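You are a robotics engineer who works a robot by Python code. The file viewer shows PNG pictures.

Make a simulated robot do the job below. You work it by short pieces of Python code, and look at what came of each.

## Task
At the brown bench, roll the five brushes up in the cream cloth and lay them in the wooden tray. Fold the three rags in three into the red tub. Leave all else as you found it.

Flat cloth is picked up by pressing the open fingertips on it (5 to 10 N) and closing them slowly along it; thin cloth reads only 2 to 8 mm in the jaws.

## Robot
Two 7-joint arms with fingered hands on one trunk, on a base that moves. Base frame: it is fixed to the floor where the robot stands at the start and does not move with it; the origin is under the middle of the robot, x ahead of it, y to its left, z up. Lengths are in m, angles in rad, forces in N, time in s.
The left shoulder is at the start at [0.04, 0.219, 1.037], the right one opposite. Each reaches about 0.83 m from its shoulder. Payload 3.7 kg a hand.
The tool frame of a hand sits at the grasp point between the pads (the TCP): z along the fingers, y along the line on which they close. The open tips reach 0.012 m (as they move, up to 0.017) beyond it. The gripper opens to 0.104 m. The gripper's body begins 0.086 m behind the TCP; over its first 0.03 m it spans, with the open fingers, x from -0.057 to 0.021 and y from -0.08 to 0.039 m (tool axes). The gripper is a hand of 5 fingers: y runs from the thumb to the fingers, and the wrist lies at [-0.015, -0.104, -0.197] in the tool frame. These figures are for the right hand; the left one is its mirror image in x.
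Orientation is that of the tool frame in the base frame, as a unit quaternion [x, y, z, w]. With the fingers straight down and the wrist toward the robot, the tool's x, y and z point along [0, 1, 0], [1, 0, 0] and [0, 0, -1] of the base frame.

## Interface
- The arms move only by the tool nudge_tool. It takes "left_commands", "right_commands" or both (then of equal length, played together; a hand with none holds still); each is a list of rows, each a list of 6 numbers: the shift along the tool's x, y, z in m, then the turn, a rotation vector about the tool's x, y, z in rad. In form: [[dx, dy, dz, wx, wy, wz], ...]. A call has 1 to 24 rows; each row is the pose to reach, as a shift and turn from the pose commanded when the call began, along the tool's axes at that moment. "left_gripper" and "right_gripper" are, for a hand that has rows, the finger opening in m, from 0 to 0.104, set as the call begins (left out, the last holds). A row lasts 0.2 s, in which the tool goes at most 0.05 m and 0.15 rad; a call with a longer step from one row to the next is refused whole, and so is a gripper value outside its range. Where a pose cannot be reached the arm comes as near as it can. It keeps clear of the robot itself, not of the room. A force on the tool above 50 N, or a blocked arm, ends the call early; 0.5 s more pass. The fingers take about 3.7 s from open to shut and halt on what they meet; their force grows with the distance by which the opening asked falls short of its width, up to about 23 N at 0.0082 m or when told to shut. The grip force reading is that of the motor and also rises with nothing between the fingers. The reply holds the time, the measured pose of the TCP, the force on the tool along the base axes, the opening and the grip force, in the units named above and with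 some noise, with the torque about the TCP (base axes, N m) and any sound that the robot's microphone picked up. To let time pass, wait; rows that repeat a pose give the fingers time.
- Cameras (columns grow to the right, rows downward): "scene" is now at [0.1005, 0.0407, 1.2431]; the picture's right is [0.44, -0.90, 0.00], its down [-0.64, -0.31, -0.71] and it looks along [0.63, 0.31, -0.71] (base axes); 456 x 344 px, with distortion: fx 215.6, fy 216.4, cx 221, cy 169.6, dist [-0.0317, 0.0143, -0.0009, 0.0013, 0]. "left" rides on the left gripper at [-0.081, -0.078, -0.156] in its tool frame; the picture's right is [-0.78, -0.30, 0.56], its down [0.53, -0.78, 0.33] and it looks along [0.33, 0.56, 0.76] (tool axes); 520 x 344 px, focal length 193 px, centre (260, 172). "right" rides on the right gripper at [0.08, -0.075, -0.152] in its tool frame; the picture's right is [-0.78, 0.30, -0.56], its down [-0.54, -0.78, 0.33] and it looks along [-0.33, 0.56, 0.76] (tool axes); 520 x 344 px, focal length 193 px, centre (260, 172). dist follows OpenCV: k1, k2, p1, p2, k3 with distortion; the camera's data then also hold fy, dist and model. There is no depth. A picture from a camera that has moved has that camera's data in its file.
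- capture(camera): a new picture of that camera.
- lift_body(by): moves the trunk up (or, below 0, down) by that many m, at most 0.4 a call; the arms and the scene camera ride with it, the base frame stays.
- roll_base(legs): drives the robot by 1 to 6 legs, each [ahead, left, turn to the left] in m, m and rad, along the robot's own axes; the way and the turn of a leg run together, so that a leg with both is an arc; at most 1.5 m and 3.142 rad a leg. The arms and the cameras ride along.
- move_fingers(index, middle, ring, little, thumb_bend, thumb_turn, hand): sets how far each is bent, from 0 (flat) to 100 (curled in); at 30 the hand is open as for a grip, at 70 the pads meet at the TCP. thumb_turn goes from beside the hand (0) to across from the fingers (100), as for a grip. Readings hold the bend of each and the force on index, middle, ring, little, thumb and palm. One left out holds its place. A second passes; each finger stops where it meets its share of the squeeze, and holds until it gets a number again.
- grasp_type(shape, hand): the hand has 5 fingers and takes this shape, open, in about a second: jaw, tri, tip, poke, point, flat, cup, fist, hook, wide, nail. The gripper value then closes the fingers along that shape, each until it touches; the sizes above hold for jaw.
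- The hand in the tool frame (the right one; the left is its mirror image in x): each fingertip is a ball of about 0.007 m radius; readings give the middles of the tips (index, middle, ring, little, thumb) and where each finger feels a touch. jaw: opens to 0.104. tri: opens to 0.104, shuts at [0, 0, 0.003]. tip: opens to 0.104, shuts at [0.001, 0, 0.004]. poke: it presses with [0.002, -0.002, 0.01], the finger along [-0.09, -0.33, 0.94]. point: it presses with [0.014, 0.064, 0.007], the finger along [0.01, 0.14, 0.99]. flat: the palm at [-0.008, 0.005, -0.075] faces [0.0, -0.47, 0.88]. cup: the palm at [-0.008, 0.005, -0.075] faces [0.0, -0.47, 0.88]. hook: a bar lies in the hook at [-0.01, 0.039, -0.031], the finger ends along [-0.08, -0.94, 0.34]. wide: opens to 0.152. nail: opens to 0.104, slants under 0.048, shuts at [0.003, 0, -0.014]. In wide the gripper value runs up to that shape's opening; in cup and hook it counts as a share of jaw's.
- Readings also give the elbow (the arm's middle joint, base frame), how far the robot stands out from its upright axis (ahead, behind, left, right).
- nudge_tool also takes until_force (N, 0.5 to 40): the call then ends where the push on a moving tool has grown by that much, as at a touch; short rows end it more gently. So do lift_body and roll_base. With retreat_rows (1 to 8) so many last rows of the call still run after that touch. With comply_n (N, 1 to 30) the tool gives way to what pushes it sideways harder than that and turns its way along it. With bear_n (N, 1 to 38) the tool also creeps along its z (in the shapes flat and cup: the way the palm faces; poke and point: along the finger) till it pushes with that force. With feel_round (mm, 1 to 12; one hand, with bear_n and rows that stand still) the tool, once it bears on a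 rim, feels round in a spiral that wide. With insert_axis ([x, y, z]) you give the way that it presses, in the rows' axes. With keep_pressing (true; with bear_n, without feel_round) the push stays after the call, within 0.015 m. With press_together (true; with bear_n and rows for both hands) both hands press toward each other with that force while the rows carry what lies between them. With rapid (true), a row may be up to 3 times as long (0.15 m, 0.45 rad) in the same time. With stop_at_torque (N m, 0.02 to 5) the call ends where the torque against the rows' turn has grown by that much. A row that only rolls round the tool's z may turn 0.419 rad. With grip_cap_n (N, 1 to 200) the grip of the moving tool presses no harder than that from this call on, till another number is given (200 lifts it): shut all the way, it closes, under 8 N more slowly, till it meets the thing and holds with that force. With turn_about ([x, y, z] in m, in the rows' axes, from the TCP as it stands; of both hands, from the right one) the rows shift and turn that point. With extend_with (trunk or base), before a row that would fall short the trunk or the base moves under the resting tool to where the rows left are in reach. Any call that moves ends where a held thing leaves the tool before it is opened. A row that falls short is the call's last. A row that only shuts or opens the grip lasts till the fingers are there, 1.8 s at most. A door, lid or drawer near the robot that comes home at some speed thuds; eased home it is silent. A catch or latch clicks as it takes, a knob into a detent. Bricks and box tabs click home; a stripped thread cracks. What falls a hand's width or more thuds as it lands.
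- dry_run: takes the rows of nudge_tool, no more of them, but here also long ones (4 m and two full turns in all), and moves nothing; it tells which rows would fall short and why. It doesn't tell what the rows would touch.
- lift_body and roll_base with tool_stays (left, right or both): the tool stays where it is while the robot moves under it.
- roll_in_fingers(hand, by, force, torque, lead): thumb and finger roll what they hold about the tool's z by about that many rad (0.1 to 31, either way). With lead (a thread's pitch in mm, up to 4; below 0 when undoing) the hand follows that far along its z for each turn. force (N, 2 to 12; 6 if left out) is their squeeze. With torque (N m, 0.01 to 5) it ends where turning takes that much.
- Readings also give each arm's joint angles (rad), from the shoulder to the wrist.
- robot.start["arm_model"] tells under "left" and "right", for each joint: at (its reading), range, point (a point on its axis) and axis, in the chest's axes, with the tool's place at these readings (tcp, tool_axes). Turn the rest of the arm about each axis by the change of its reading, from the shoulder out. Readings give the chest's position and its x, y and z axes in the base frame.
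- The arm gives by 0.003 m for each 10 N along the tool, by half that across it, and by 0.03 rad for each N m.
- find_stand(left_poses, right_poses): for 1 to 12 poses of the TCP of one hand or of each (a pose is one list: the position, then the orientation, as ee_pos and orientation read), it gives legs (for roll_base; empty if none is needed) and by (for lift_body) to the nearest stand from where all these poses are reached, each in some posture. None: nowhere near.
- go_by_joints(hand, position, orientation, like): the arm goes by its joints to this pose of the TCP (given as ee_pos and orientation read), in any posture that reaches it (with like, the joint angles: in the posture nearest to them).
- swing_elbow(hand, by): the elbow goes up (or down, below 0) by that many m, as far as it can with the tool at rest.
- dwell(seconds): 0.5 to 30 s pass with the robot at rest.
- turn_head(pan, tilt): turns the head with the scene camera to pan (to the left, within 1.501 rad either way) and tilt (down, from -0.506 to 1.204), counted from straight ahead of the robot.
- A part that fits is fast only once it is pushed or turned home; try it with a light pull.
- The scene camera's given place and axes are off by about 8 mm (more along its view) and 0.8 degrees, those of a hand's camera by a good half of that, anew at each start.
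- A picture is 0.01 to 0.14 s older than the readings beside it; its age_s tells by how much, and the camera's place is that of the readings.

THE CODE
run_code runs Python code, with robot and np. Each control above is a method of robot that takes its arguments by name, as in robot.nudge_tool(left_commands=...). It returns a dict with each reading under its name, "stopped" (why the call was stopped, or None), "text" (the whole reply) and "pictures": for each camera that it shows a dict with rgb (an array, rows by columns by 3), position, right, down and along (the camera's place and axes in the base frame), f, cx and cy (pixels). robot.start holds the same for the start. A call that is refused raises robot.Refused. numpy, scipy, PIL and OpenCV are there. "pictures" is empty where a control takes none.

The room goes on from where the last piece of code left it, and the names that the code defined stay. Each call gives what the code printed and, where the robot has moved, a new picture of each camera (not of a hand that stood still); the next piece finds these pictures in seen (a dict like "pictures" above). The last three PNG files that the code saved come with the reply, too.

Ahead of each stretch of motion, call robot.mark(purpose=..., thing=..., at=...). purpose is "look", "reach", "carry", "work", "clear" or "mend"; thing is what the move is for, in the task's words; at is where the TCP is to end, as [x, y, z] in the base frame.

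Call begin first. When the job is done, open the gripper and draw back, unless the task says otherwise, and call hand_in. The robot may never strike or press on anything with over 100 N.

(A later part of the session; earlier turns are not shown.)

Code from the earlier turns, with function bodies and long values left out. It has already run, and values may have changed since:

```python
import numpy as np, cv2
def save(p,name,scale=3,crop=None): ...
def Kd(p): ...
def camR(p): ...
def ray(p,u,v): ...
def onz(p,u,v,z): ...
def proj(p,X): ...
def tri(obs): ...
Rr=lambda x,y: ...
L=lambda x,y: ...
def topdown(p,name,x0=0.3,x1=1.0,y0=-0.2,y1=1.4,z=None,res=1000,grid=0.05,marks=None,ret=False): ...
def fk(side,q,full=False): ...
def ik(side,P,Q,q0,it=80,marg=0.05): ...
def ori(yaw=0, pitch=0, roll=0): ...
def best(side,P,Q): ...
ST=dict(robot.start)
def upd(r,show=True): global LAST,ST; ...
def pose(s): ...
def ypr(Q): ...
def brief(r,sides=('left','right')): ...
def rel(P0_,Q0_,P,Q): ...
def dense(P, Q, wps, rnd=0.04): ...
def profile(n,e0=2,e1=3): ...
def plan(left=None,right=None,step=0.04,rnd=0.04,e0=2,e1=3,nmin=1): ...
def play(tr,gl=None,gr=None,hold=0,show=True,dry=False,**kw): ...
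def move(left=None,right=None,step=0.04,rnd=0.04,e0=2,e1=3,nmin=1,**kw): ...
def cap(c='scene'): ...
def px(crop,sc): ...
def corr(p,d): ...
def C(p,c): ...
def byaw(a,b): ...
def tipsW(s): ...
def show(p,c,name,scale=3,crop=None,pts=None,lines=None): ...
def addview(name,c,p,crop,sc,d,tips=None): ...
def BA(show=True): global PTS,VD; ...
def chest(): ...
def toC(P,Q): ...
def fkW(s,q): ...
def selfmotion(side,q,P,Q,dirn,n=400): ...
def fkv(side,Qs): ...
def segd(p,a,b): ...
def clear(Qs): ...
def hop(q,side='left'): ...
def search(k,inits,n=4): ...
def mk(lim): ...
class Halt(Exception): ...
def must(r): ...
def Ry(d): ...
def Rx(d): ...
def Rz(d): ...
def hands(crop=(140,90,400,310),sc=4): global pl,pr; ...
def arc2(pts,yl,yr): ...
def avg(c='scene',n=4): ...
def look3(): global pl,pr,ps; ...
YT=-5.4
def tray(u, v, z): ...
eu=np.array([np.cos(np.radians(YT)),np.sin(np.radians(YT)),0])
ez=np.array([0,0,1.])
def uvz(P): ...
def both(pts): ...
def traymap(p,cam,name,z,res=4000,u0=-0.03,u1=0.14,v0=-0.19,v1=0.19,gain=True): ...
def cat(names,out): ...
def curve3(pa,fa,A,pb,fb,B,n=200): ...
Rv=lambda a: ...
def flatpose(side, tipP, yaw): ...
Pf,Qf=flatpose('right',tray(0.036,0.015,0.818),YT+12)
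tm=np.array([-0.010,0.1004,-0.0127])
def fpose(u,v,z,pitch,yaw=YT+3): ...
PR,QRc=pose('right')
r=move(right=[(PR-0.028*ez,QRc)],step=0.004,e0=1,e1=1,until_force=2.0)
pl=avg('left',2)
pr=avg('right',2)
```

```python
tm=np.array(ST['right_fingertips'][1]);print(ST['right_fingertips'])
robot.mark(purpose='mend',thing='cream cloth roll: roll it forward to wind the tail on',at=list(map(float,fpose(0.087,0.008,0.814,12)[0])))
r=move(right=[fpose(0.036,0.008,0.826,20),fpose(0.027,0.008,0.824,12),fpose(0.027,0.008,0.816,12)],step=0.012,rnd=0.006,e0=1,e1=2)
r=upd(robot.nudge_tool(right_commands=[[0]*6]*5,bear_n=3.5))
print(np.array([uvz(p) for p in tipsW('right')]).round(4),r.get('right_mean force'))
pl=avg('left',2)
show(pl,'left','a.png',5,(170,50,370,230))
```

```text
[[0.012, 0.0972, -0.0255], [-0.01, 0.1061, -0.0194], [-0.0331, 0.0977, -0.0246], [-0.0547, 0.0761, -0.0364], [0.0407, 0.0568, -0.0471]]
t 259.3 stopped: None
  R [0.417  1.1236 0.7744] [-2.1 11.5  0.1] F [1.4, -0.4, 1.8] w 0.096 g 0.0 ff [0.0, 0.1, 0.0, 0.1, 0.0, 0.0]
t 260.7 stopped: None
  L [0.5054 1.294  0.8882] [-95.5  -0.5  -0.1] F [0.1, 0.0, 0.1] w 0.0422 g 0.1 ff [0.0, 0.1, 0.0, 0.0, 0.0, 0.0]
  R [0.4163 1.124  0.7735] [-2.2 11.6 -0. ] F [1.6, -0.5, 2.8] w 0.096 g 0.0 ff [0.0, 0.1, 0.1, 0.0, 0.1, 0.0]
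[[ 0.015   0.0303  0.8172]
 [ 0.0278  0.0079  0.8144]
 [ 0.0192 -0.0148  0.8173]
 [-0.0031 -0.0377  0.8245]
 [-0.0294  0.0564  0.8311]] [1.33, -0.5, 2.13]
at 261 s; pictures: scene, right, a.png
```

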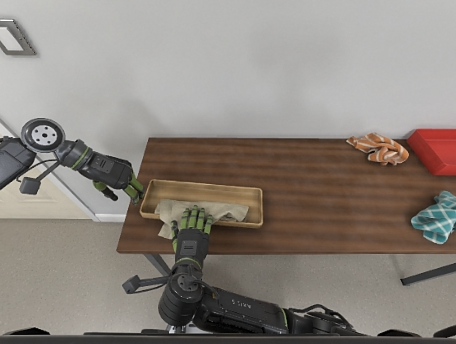

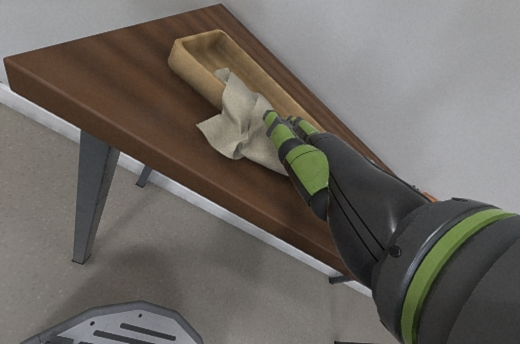

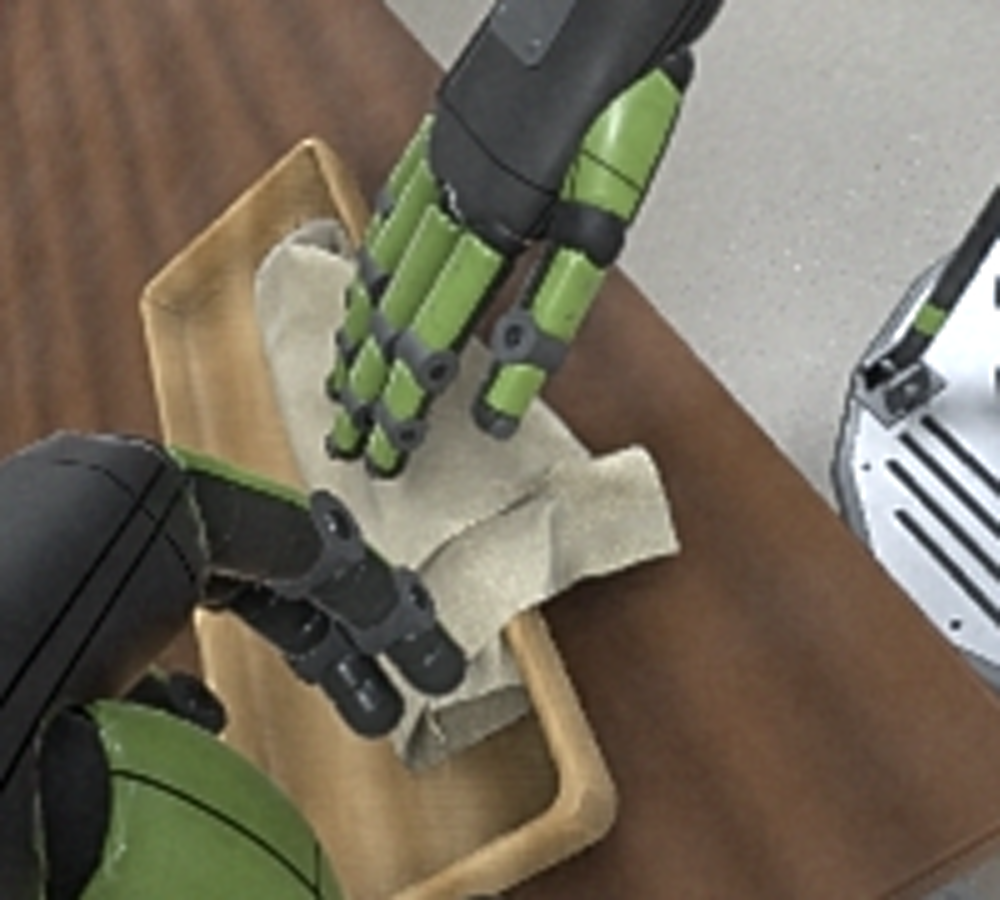

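```python
PR,QRc=pose('right')
r=move(right=[(PR+0.034*eu-0.001*ez,QRc)],step=0.005,bear_n=3.5)
print(np.array([uvz(p) for p in tipsW('right')]).round(4),r.get('right_mean force'))
pl=avg('left',2);pr=avg('right',2)
show(pl,'left','a.png',5,(170,50,370,230));show(pr,'right','b.png',4,(80,20,400,240))
```

```text
t 262.8 stopped: None
  R [0.4484 1.1205 0.7649] [-2.  11.3 -0. ] F [0.8, -0.4, 0.9] w 0.096 g 0.0 ff [0.0, 0.1, 0.0, 0.1, 0.0, 0.0]
[[ 0.047   0.0287  0.8077]
 [ 0.0606  0.0075  0.8037]
 [ 0.0518 -0.015   0.8082]
 [ 0.0296 -0.0379  0.8155]
 [ 0.003   0.0561  0.8222]] None
at 264 s; pictures: scene, right, a.png, b.png
```

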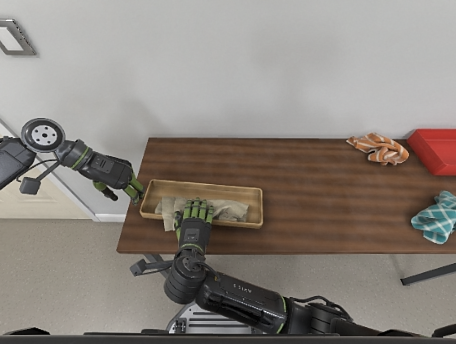

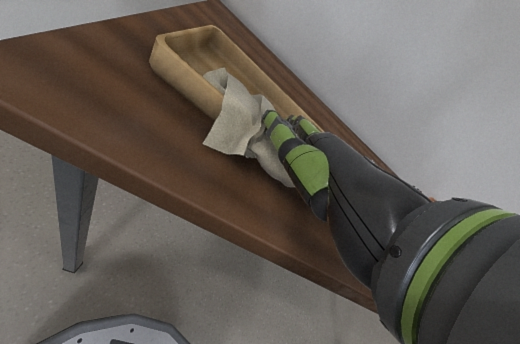

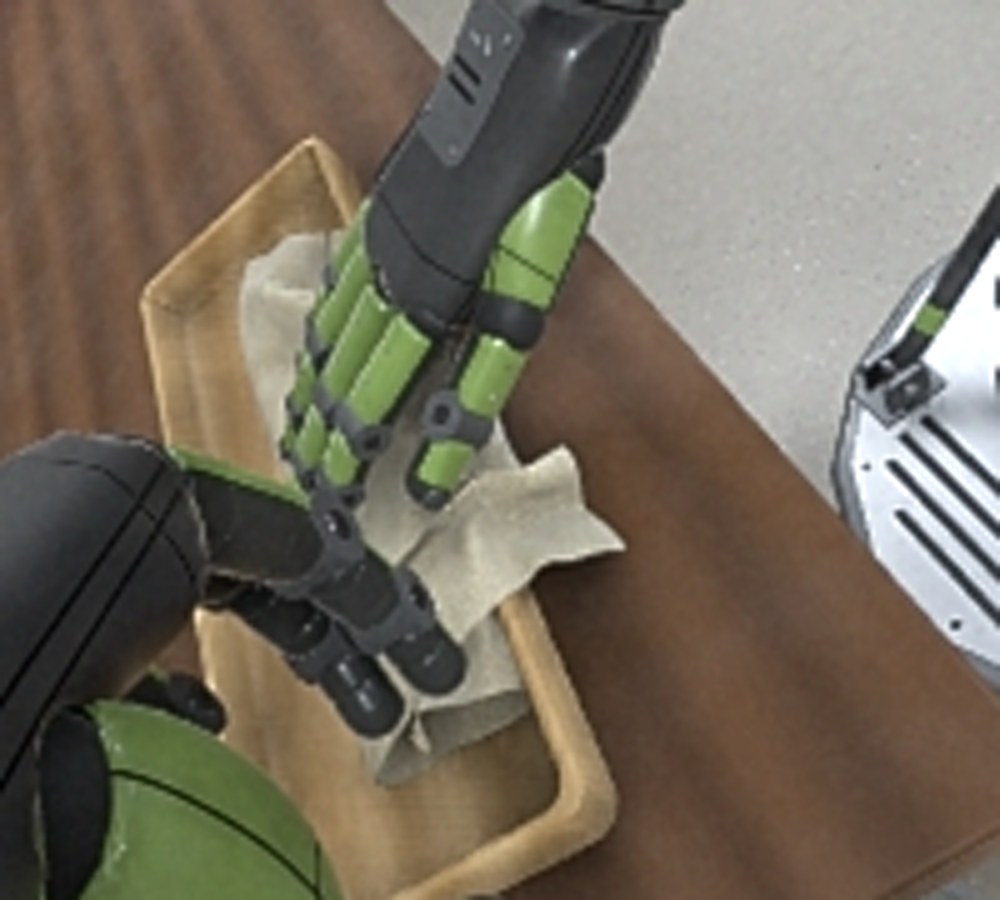

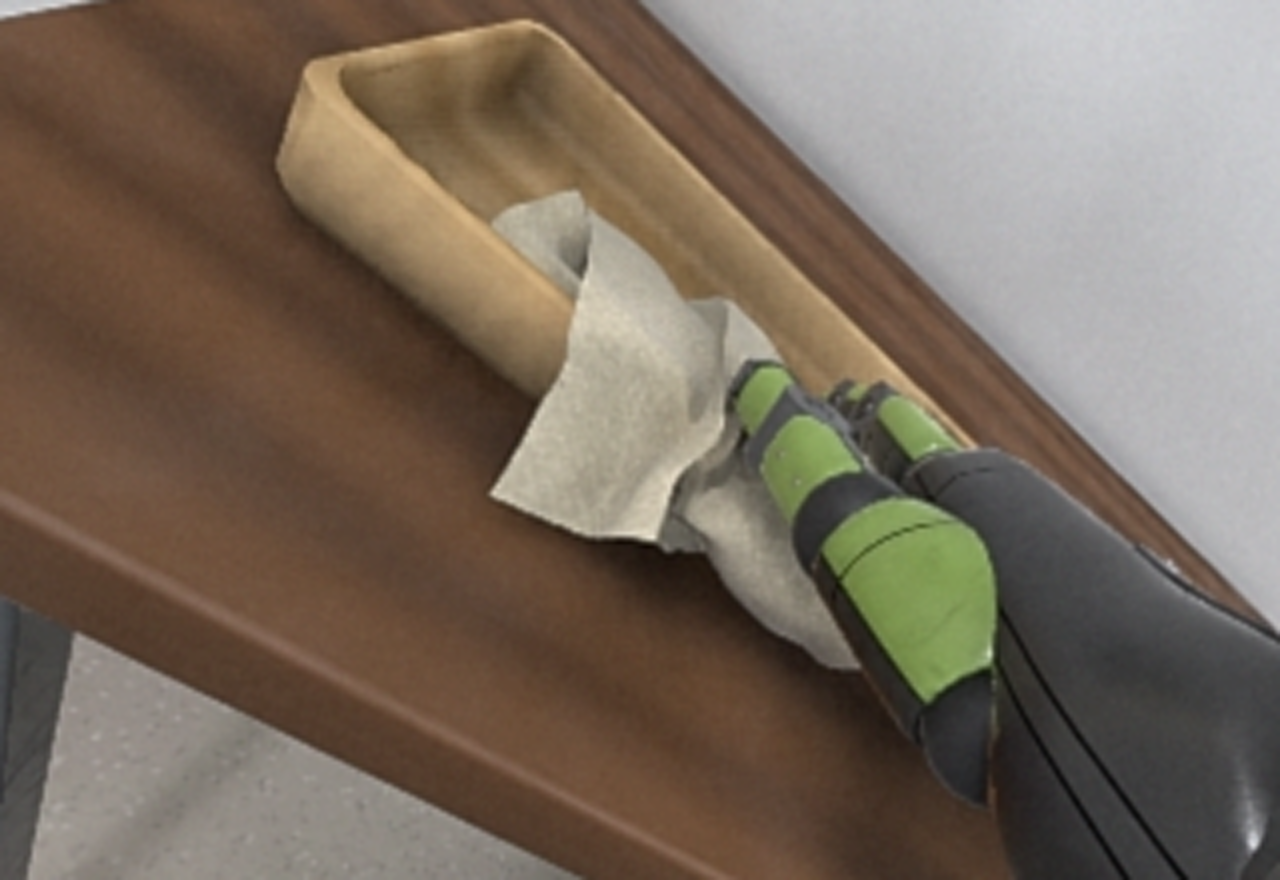

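```python
robot.mark(purpose='mend',thing='cream cloth roll: back to its near side for a new stroke',at=list(map(float,fpose(0.012,0.008,0.86,-5)[0])))
r=move(right=[fpose(0.058,0.008,0.835,10),fpose(0.020,0.008,0.86,-5)],step=0.02,rnd=0.015)
pl=avg('left',4);pr=avg('right',4)
show(pl,'left','a.png',6,(190,60,350,220));show(pr,'right','b.png',4,(100,40,400,280));traymap(avg('scene',6),'scene','c.png',0.805,3400,u0=-0.07);
```

```text
t 268.0 stopped: None
  R [0.402  1.1242 0.8497] [-2.5 -5.   0.1] F [0.4, 0.0, 0.8] w 0.0 g 0.1 ff [0.0, 0.0, 0.0, 0.0, 0.1, 0.1]
at 268 s; pictures: scene, right, a.png, b.png, c.png
```

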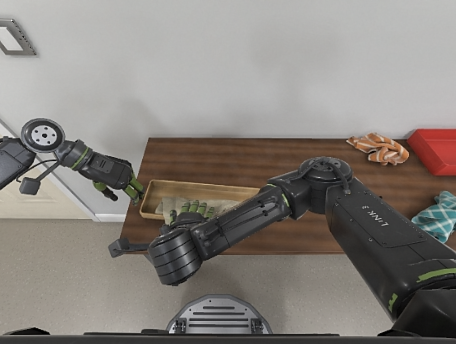

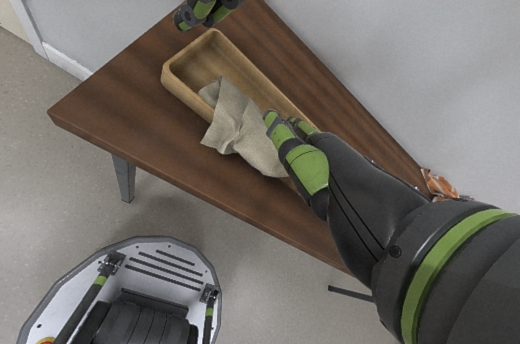

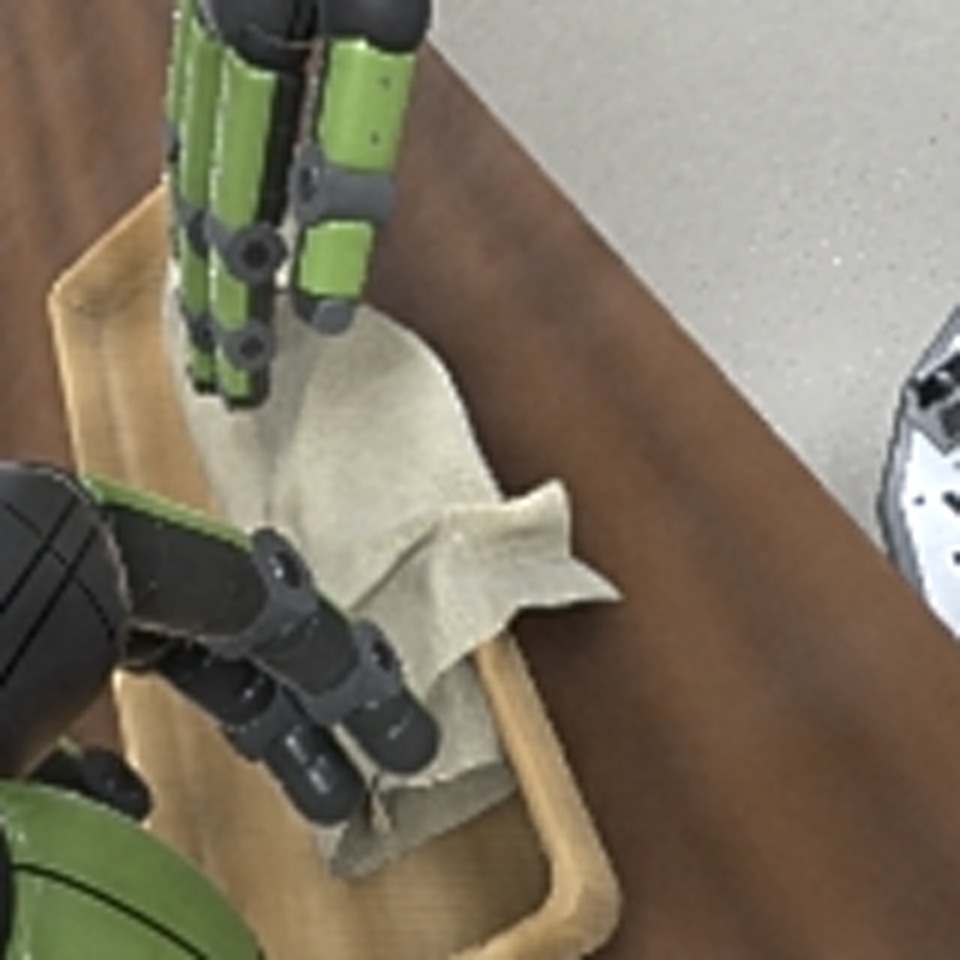

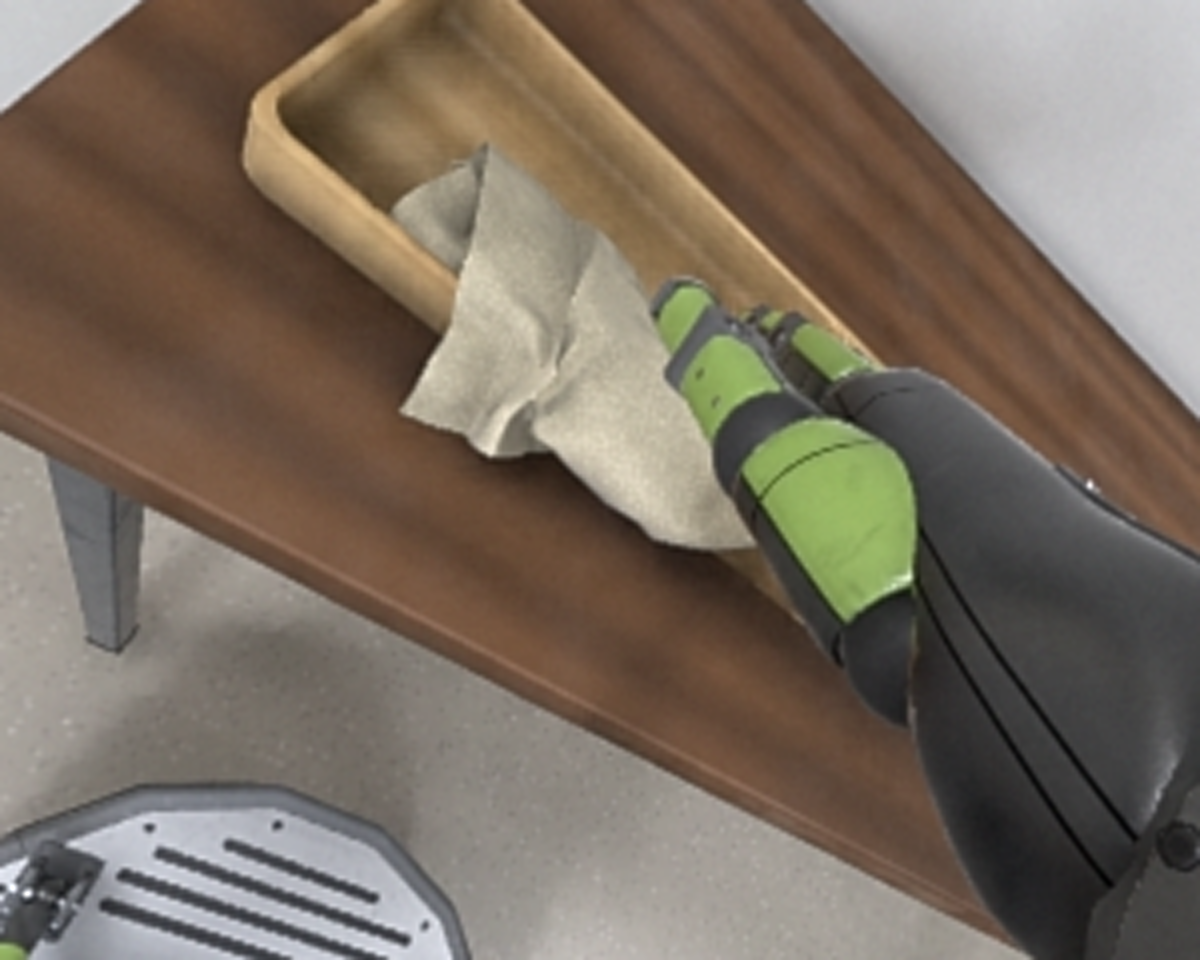

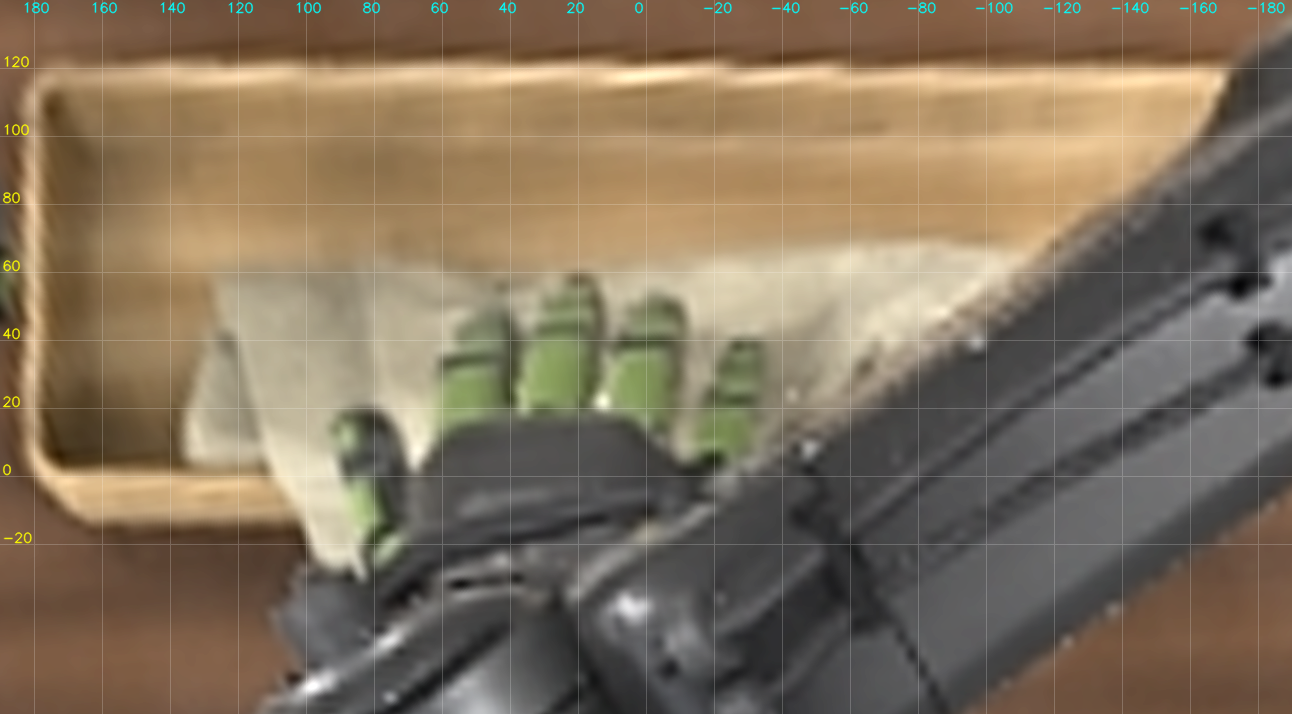

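```python
r=upd(robot.grasp_type(shape='jaw',hand='right'),False)
tj=np.array([-0.011,0.059,0.004])
def jpose(u,v,z,pitch=-7,yaw=YT):
    Q=ori(yaw,pitch);return tray(u,v,z)-Q@tj,Q
robot.mark(purpose='mend',thing='cream cloth roll: fingertips on its near side',at=list(map(float,jpose(0.012,0.008,0.812)[0])))
r=must(move(right=[jpose(0.012,0.008,0.842),jpose(0.012,0.008,0.822)],step=0.015,rnd=0.012))
r=move(right=[jpose(0.012,0.008,0.803)],step=0.004,e0=1,e1=1,until_force=2.5)
print(np.array([uvz(p) for p in tipsW('right')]).round(4),r.get('right_touch'),r['right_joint angles'],r['right_elbow'])
pl=avg('left',2);pr=avg('right',2)
show(pl,'left','a.png',6,(190,60,350,220));show(pr,'right','b.png',4,(100,40,400,280))
```

```text
t 270.7 stopped: None
  R [0.4443 1.1274 0.8338] [-5.7 -6.9  0.1] F [0.3, 0.0, 0.3] w 0.0986 g 0.0 ff [0.0, 0.0, 0.0, 0.0, 0.0, 0.0]
t 272.3 stopped: stopped in row 5 (right hand): the force on the tool changed by as much as was asked; the commanded pose now lies on the row's line, as far along as the tool got
  R [0.4445 1.1271 0.8207] [-5.2 -6.7  0.1] F [0.6, 0.0, 1.8] w 0.0984 g 0.1 ff [0.0, 0.0, 0.0, 0.0, 0.0, 0.0]
[[ 0.0114  0.025   0.8104]
 [ 0.0131  0.0078  0.8104]
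 [ 0.0145 -0.009   0.8135]
 [ 0.0138 -0.024   0.833 ]
 [-0.1045  0.0185  0.8258]] None [1.119, 0.04, -1.719, 1.932, 0.602, -1.798, 1.951] [0.445, 0.8359, 1.0349]
at 272 s; pictures: scene, right, a.png, b.png
```

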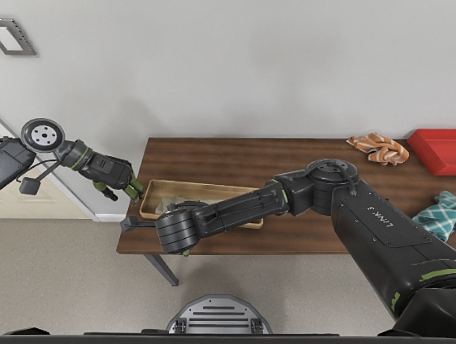

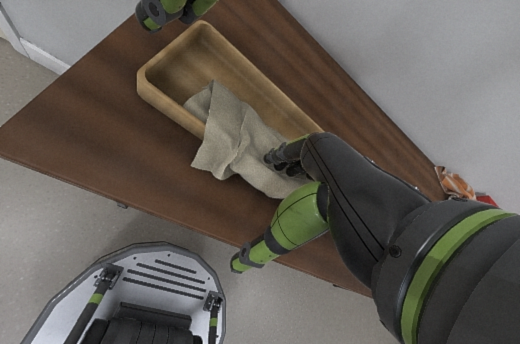

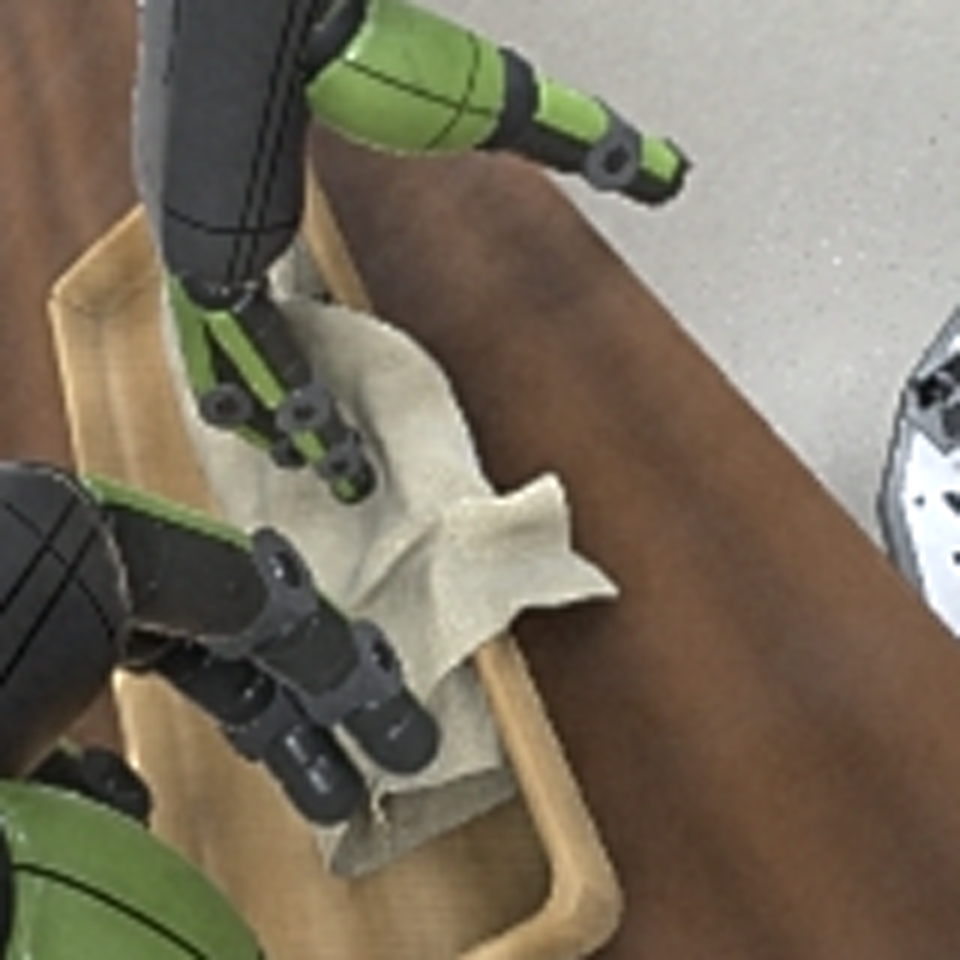

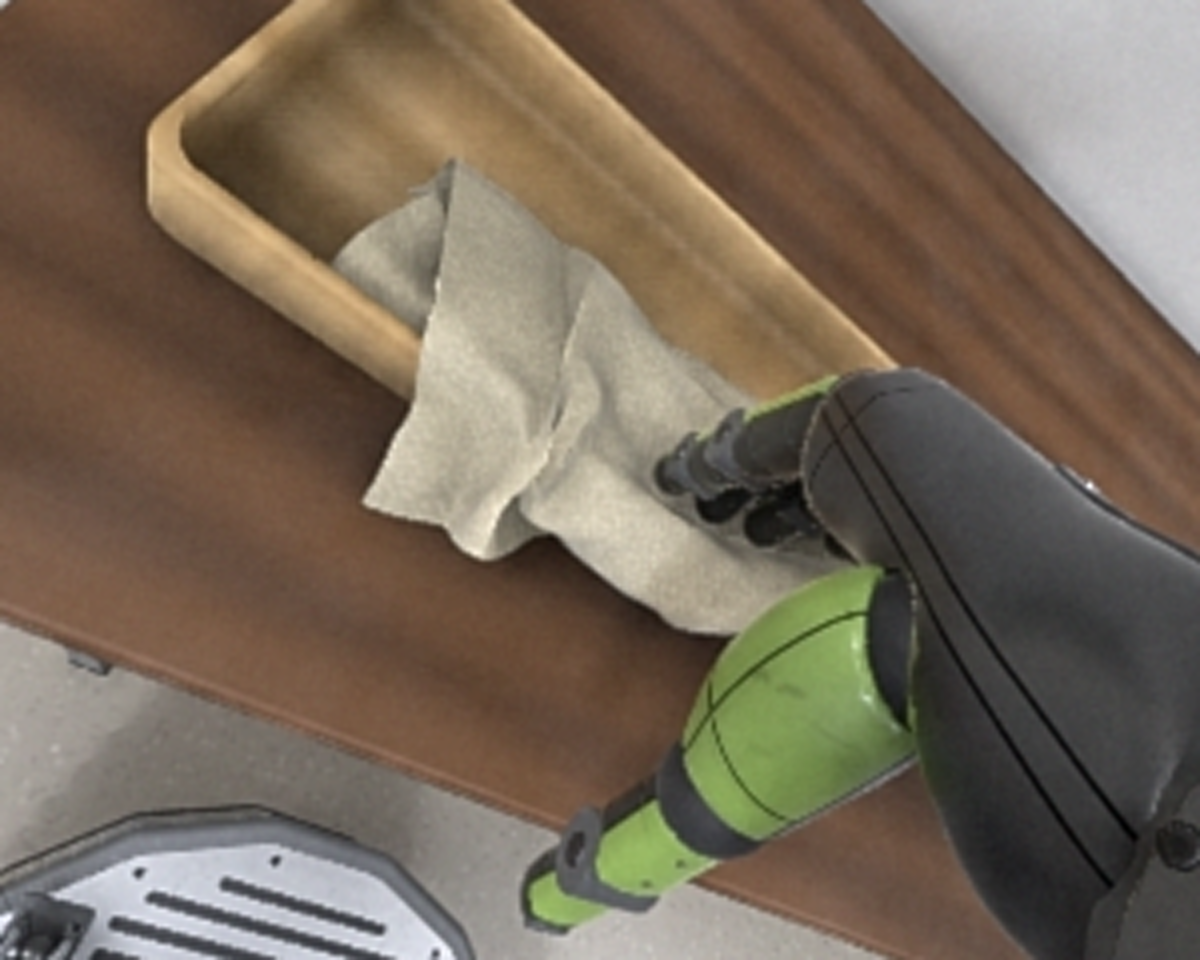

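```python
robot.mark(purpose='mend',thing='cream cloth roll: roll it forward to wind the tail on',at=list(map(float,jpose(0.10,0.008,0.81)[0])))
PR,QRc=pose('right')
tr=plan(right=[(PR+0.036*eu-0.001*ez,QRc)],step=0.004)
tr['right']=[(PR-0.001*ez,QRc)]*2+tr['right']
r=play(tr,bear_n=4)
print(np.array([uvz(p) for p in tipsW('right')]).round(4),r.get('right_touch'))
pl=avg('left',2);pr=avg('right',2)
show(pl,'left','a.png',6,(190,60,350,220));show(pr,'right','b.png',4,(100,40,400,280))
```

```text
t 275.5 stopped: None
  R [0.4793 1.1239 0.8159] [-5.2 -6.6 -0.1] F [-1.0, 0.2, 3.4] w 0.0988 g 0.0 ff [0.1, 0.4, 0.0, 0.0, 0.0, 0.0]
[[ 0.0464  0.0251  0.8057]
 [ 0.048   0.0079  0.8058]
 [ 0.0495 -0.0089  0.8089]
 [ 0.0487 -0.0239  0.8285]
 [-0.0696  0.0186  0.8208]] [None, [-0.0102, 0.0646, 0.0088], None, None, None]
at 276 s; pictures: scene, right, a.png, b.png
```

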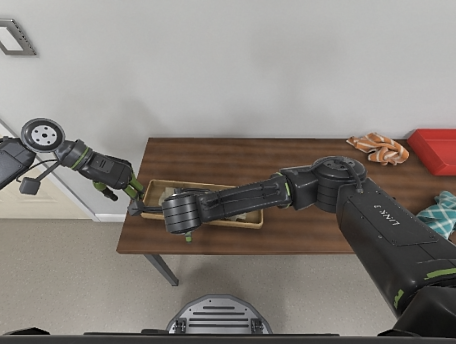

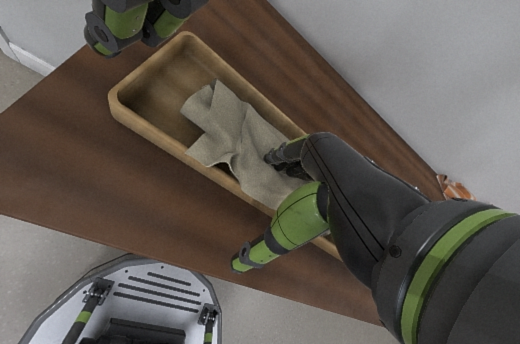

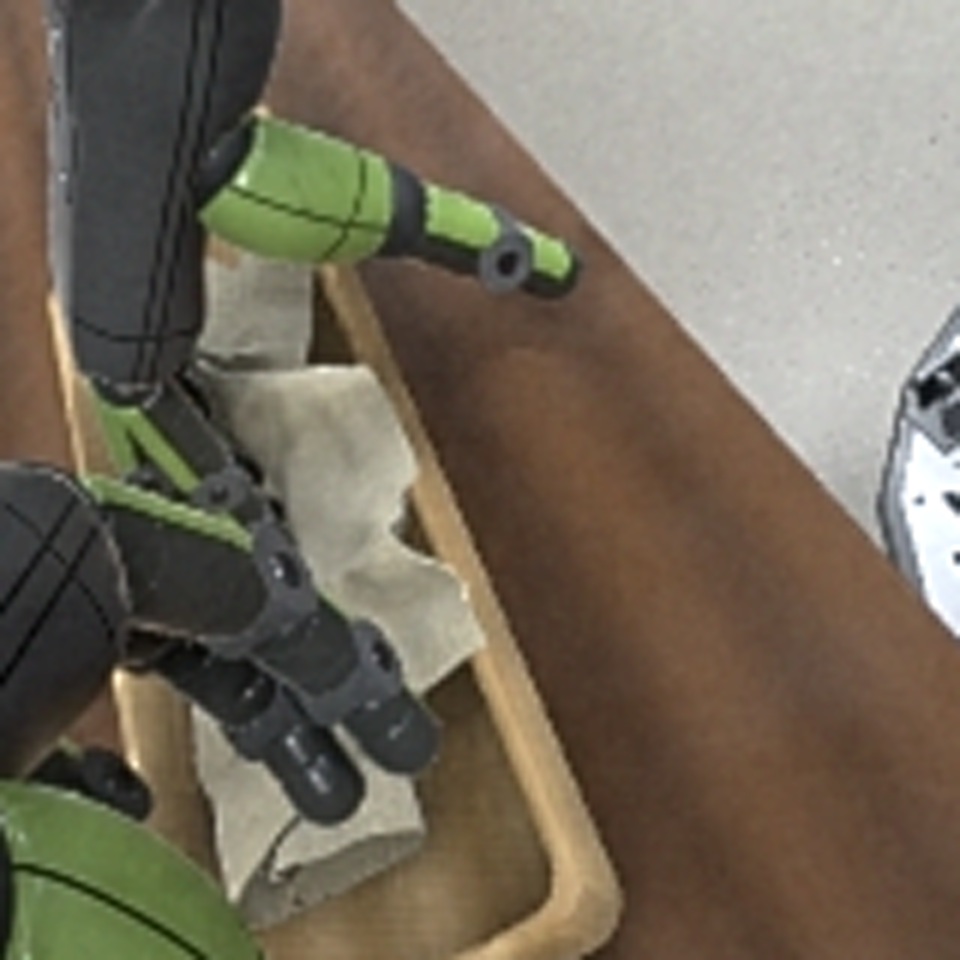

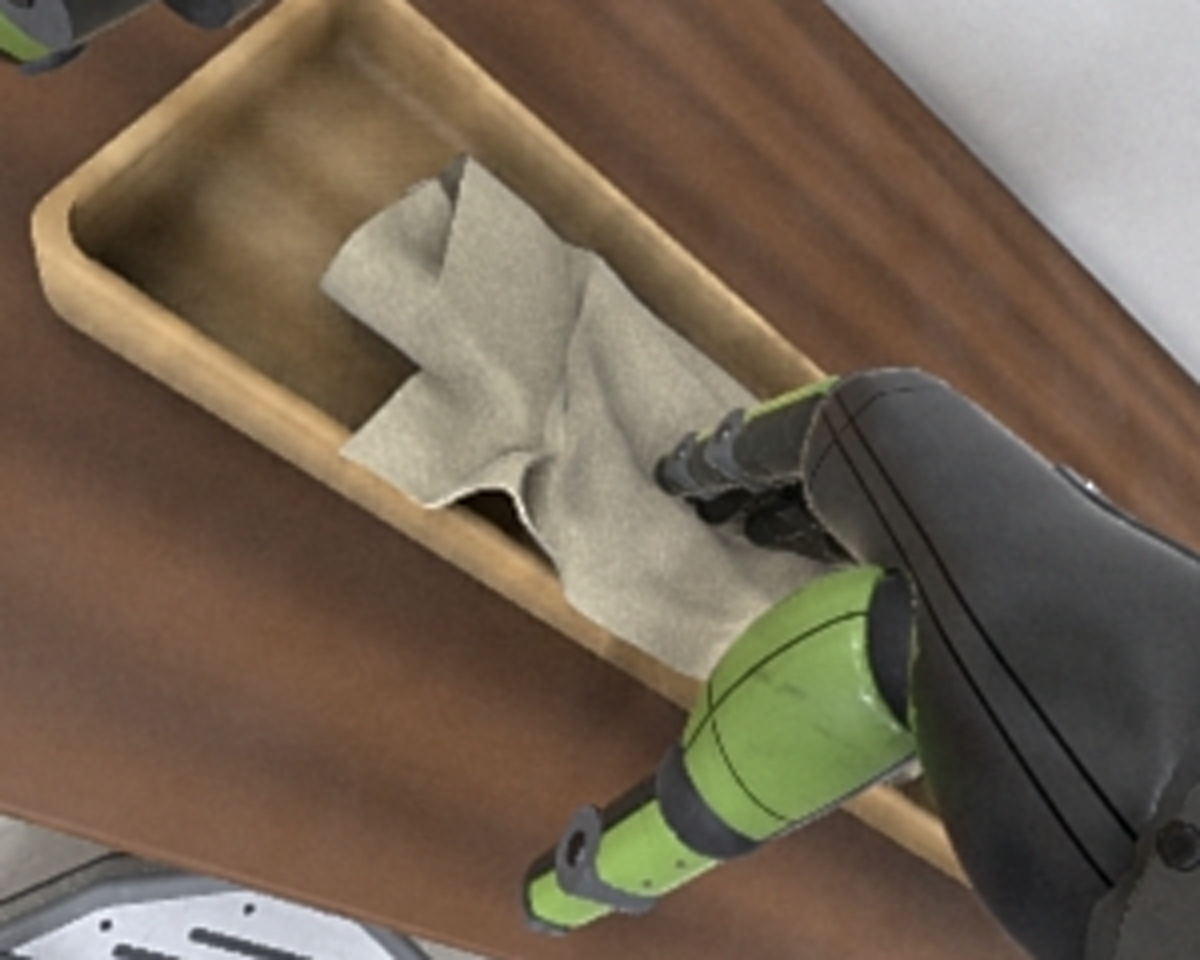

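```python
pl=avg('left',6);pr=avg('right',6);ps=avg('scene',6)
traymap(pl,'left','a.png',0.80,3400);traymap(pr,'right','b.png',0.797,3400);traymap(ps,'scene','c.png',0.80,3400);
```

```text
at 276 s; pictures: a.png, b.png, c.png
```

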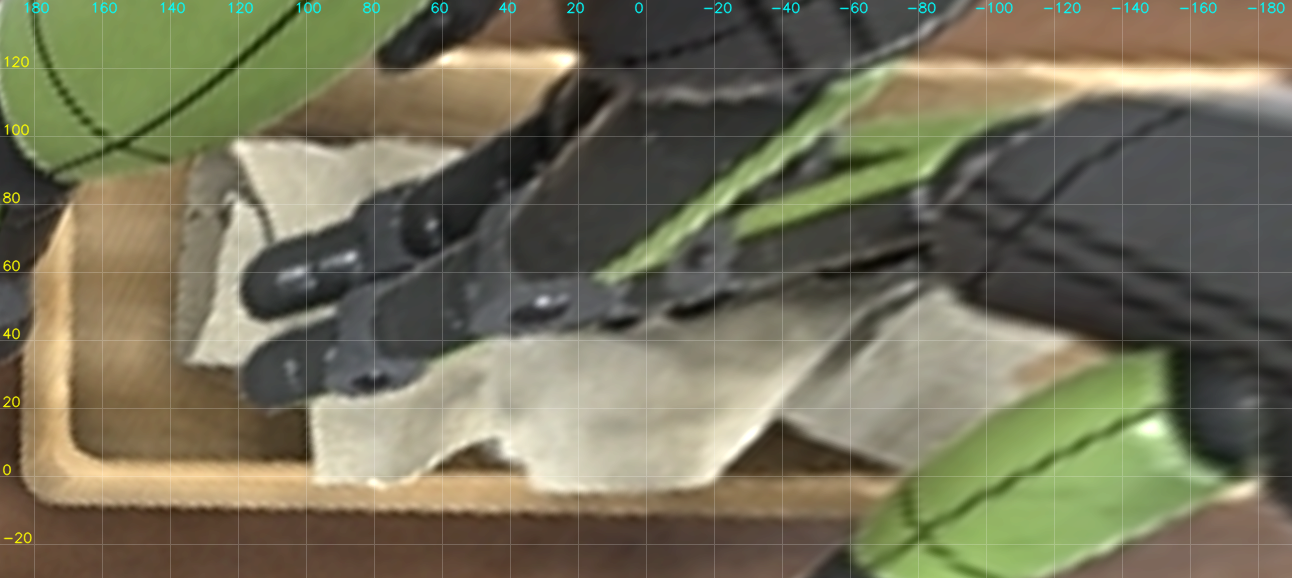

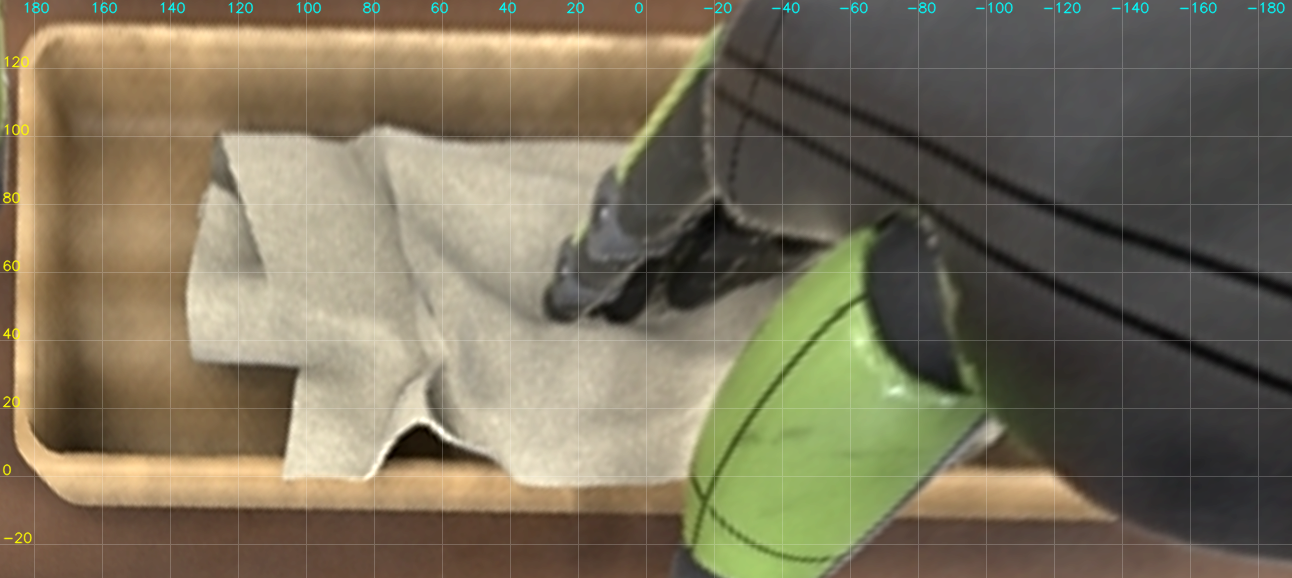

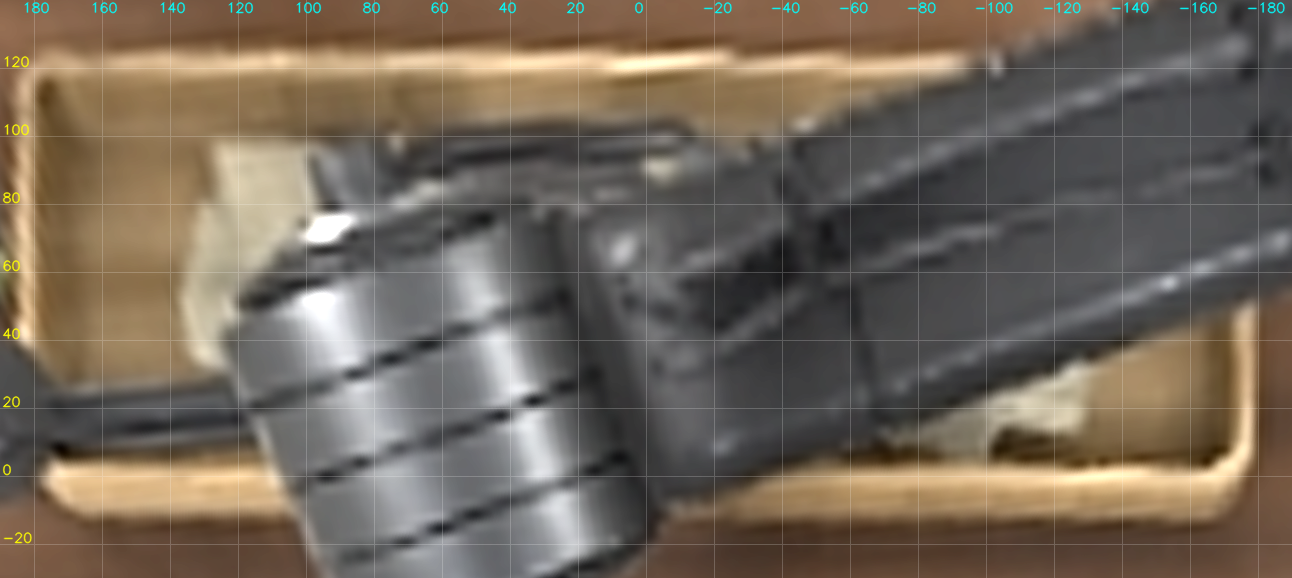

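```python
robot.mark(purpose='mend',thing='cream cloth roll: over it, to grip it and wrap its tail under',at=list(map(float,tray(0.055,0.012,0.86))))
PR,QRc=pose('right')
r=must(move(right=[(PR-0.005*eu,QRc)],step=0.003,e0=1,e1=1))
r=must(move(right=[(PR-0.005*eu+0.03*ez,QRc),(tray(0.055,0.008,0.865),ori(YT,0))],step=0.022,rnd=0.015,gr=0.078))
pl=avg('left',4);pr=avg('right',4);ps=avg('scene',4)
traymap(pl,'left','a.png',0.80,3400);traymap(pr,'right','b.png',0.799,3400);show(pl,'left','c.png',6,(190,60,350,220))
```

```text
t 276.5 stopped: None
  R [0.474  1.1243 0.8151] [-5.3 -6.7  0. ] F [1.1, -0.4, 2.7] w 0.0962 g 0.1 ff [0.4, 0.0, 0.0, 0.1, 0.0, 0.0]
t 278.6 stopped: None
  R [0.5438 1.1065 0.8642] [-5.5 -0.7  0.3] F [0.6, -0.1, 0.6] w 0.0778 g 0.0 ff [0.0, 0.1, 0.0, 0.0, 0.0, 0.0]
at 279 s; pictures: scene, right, a.png, b.png, c.png
```

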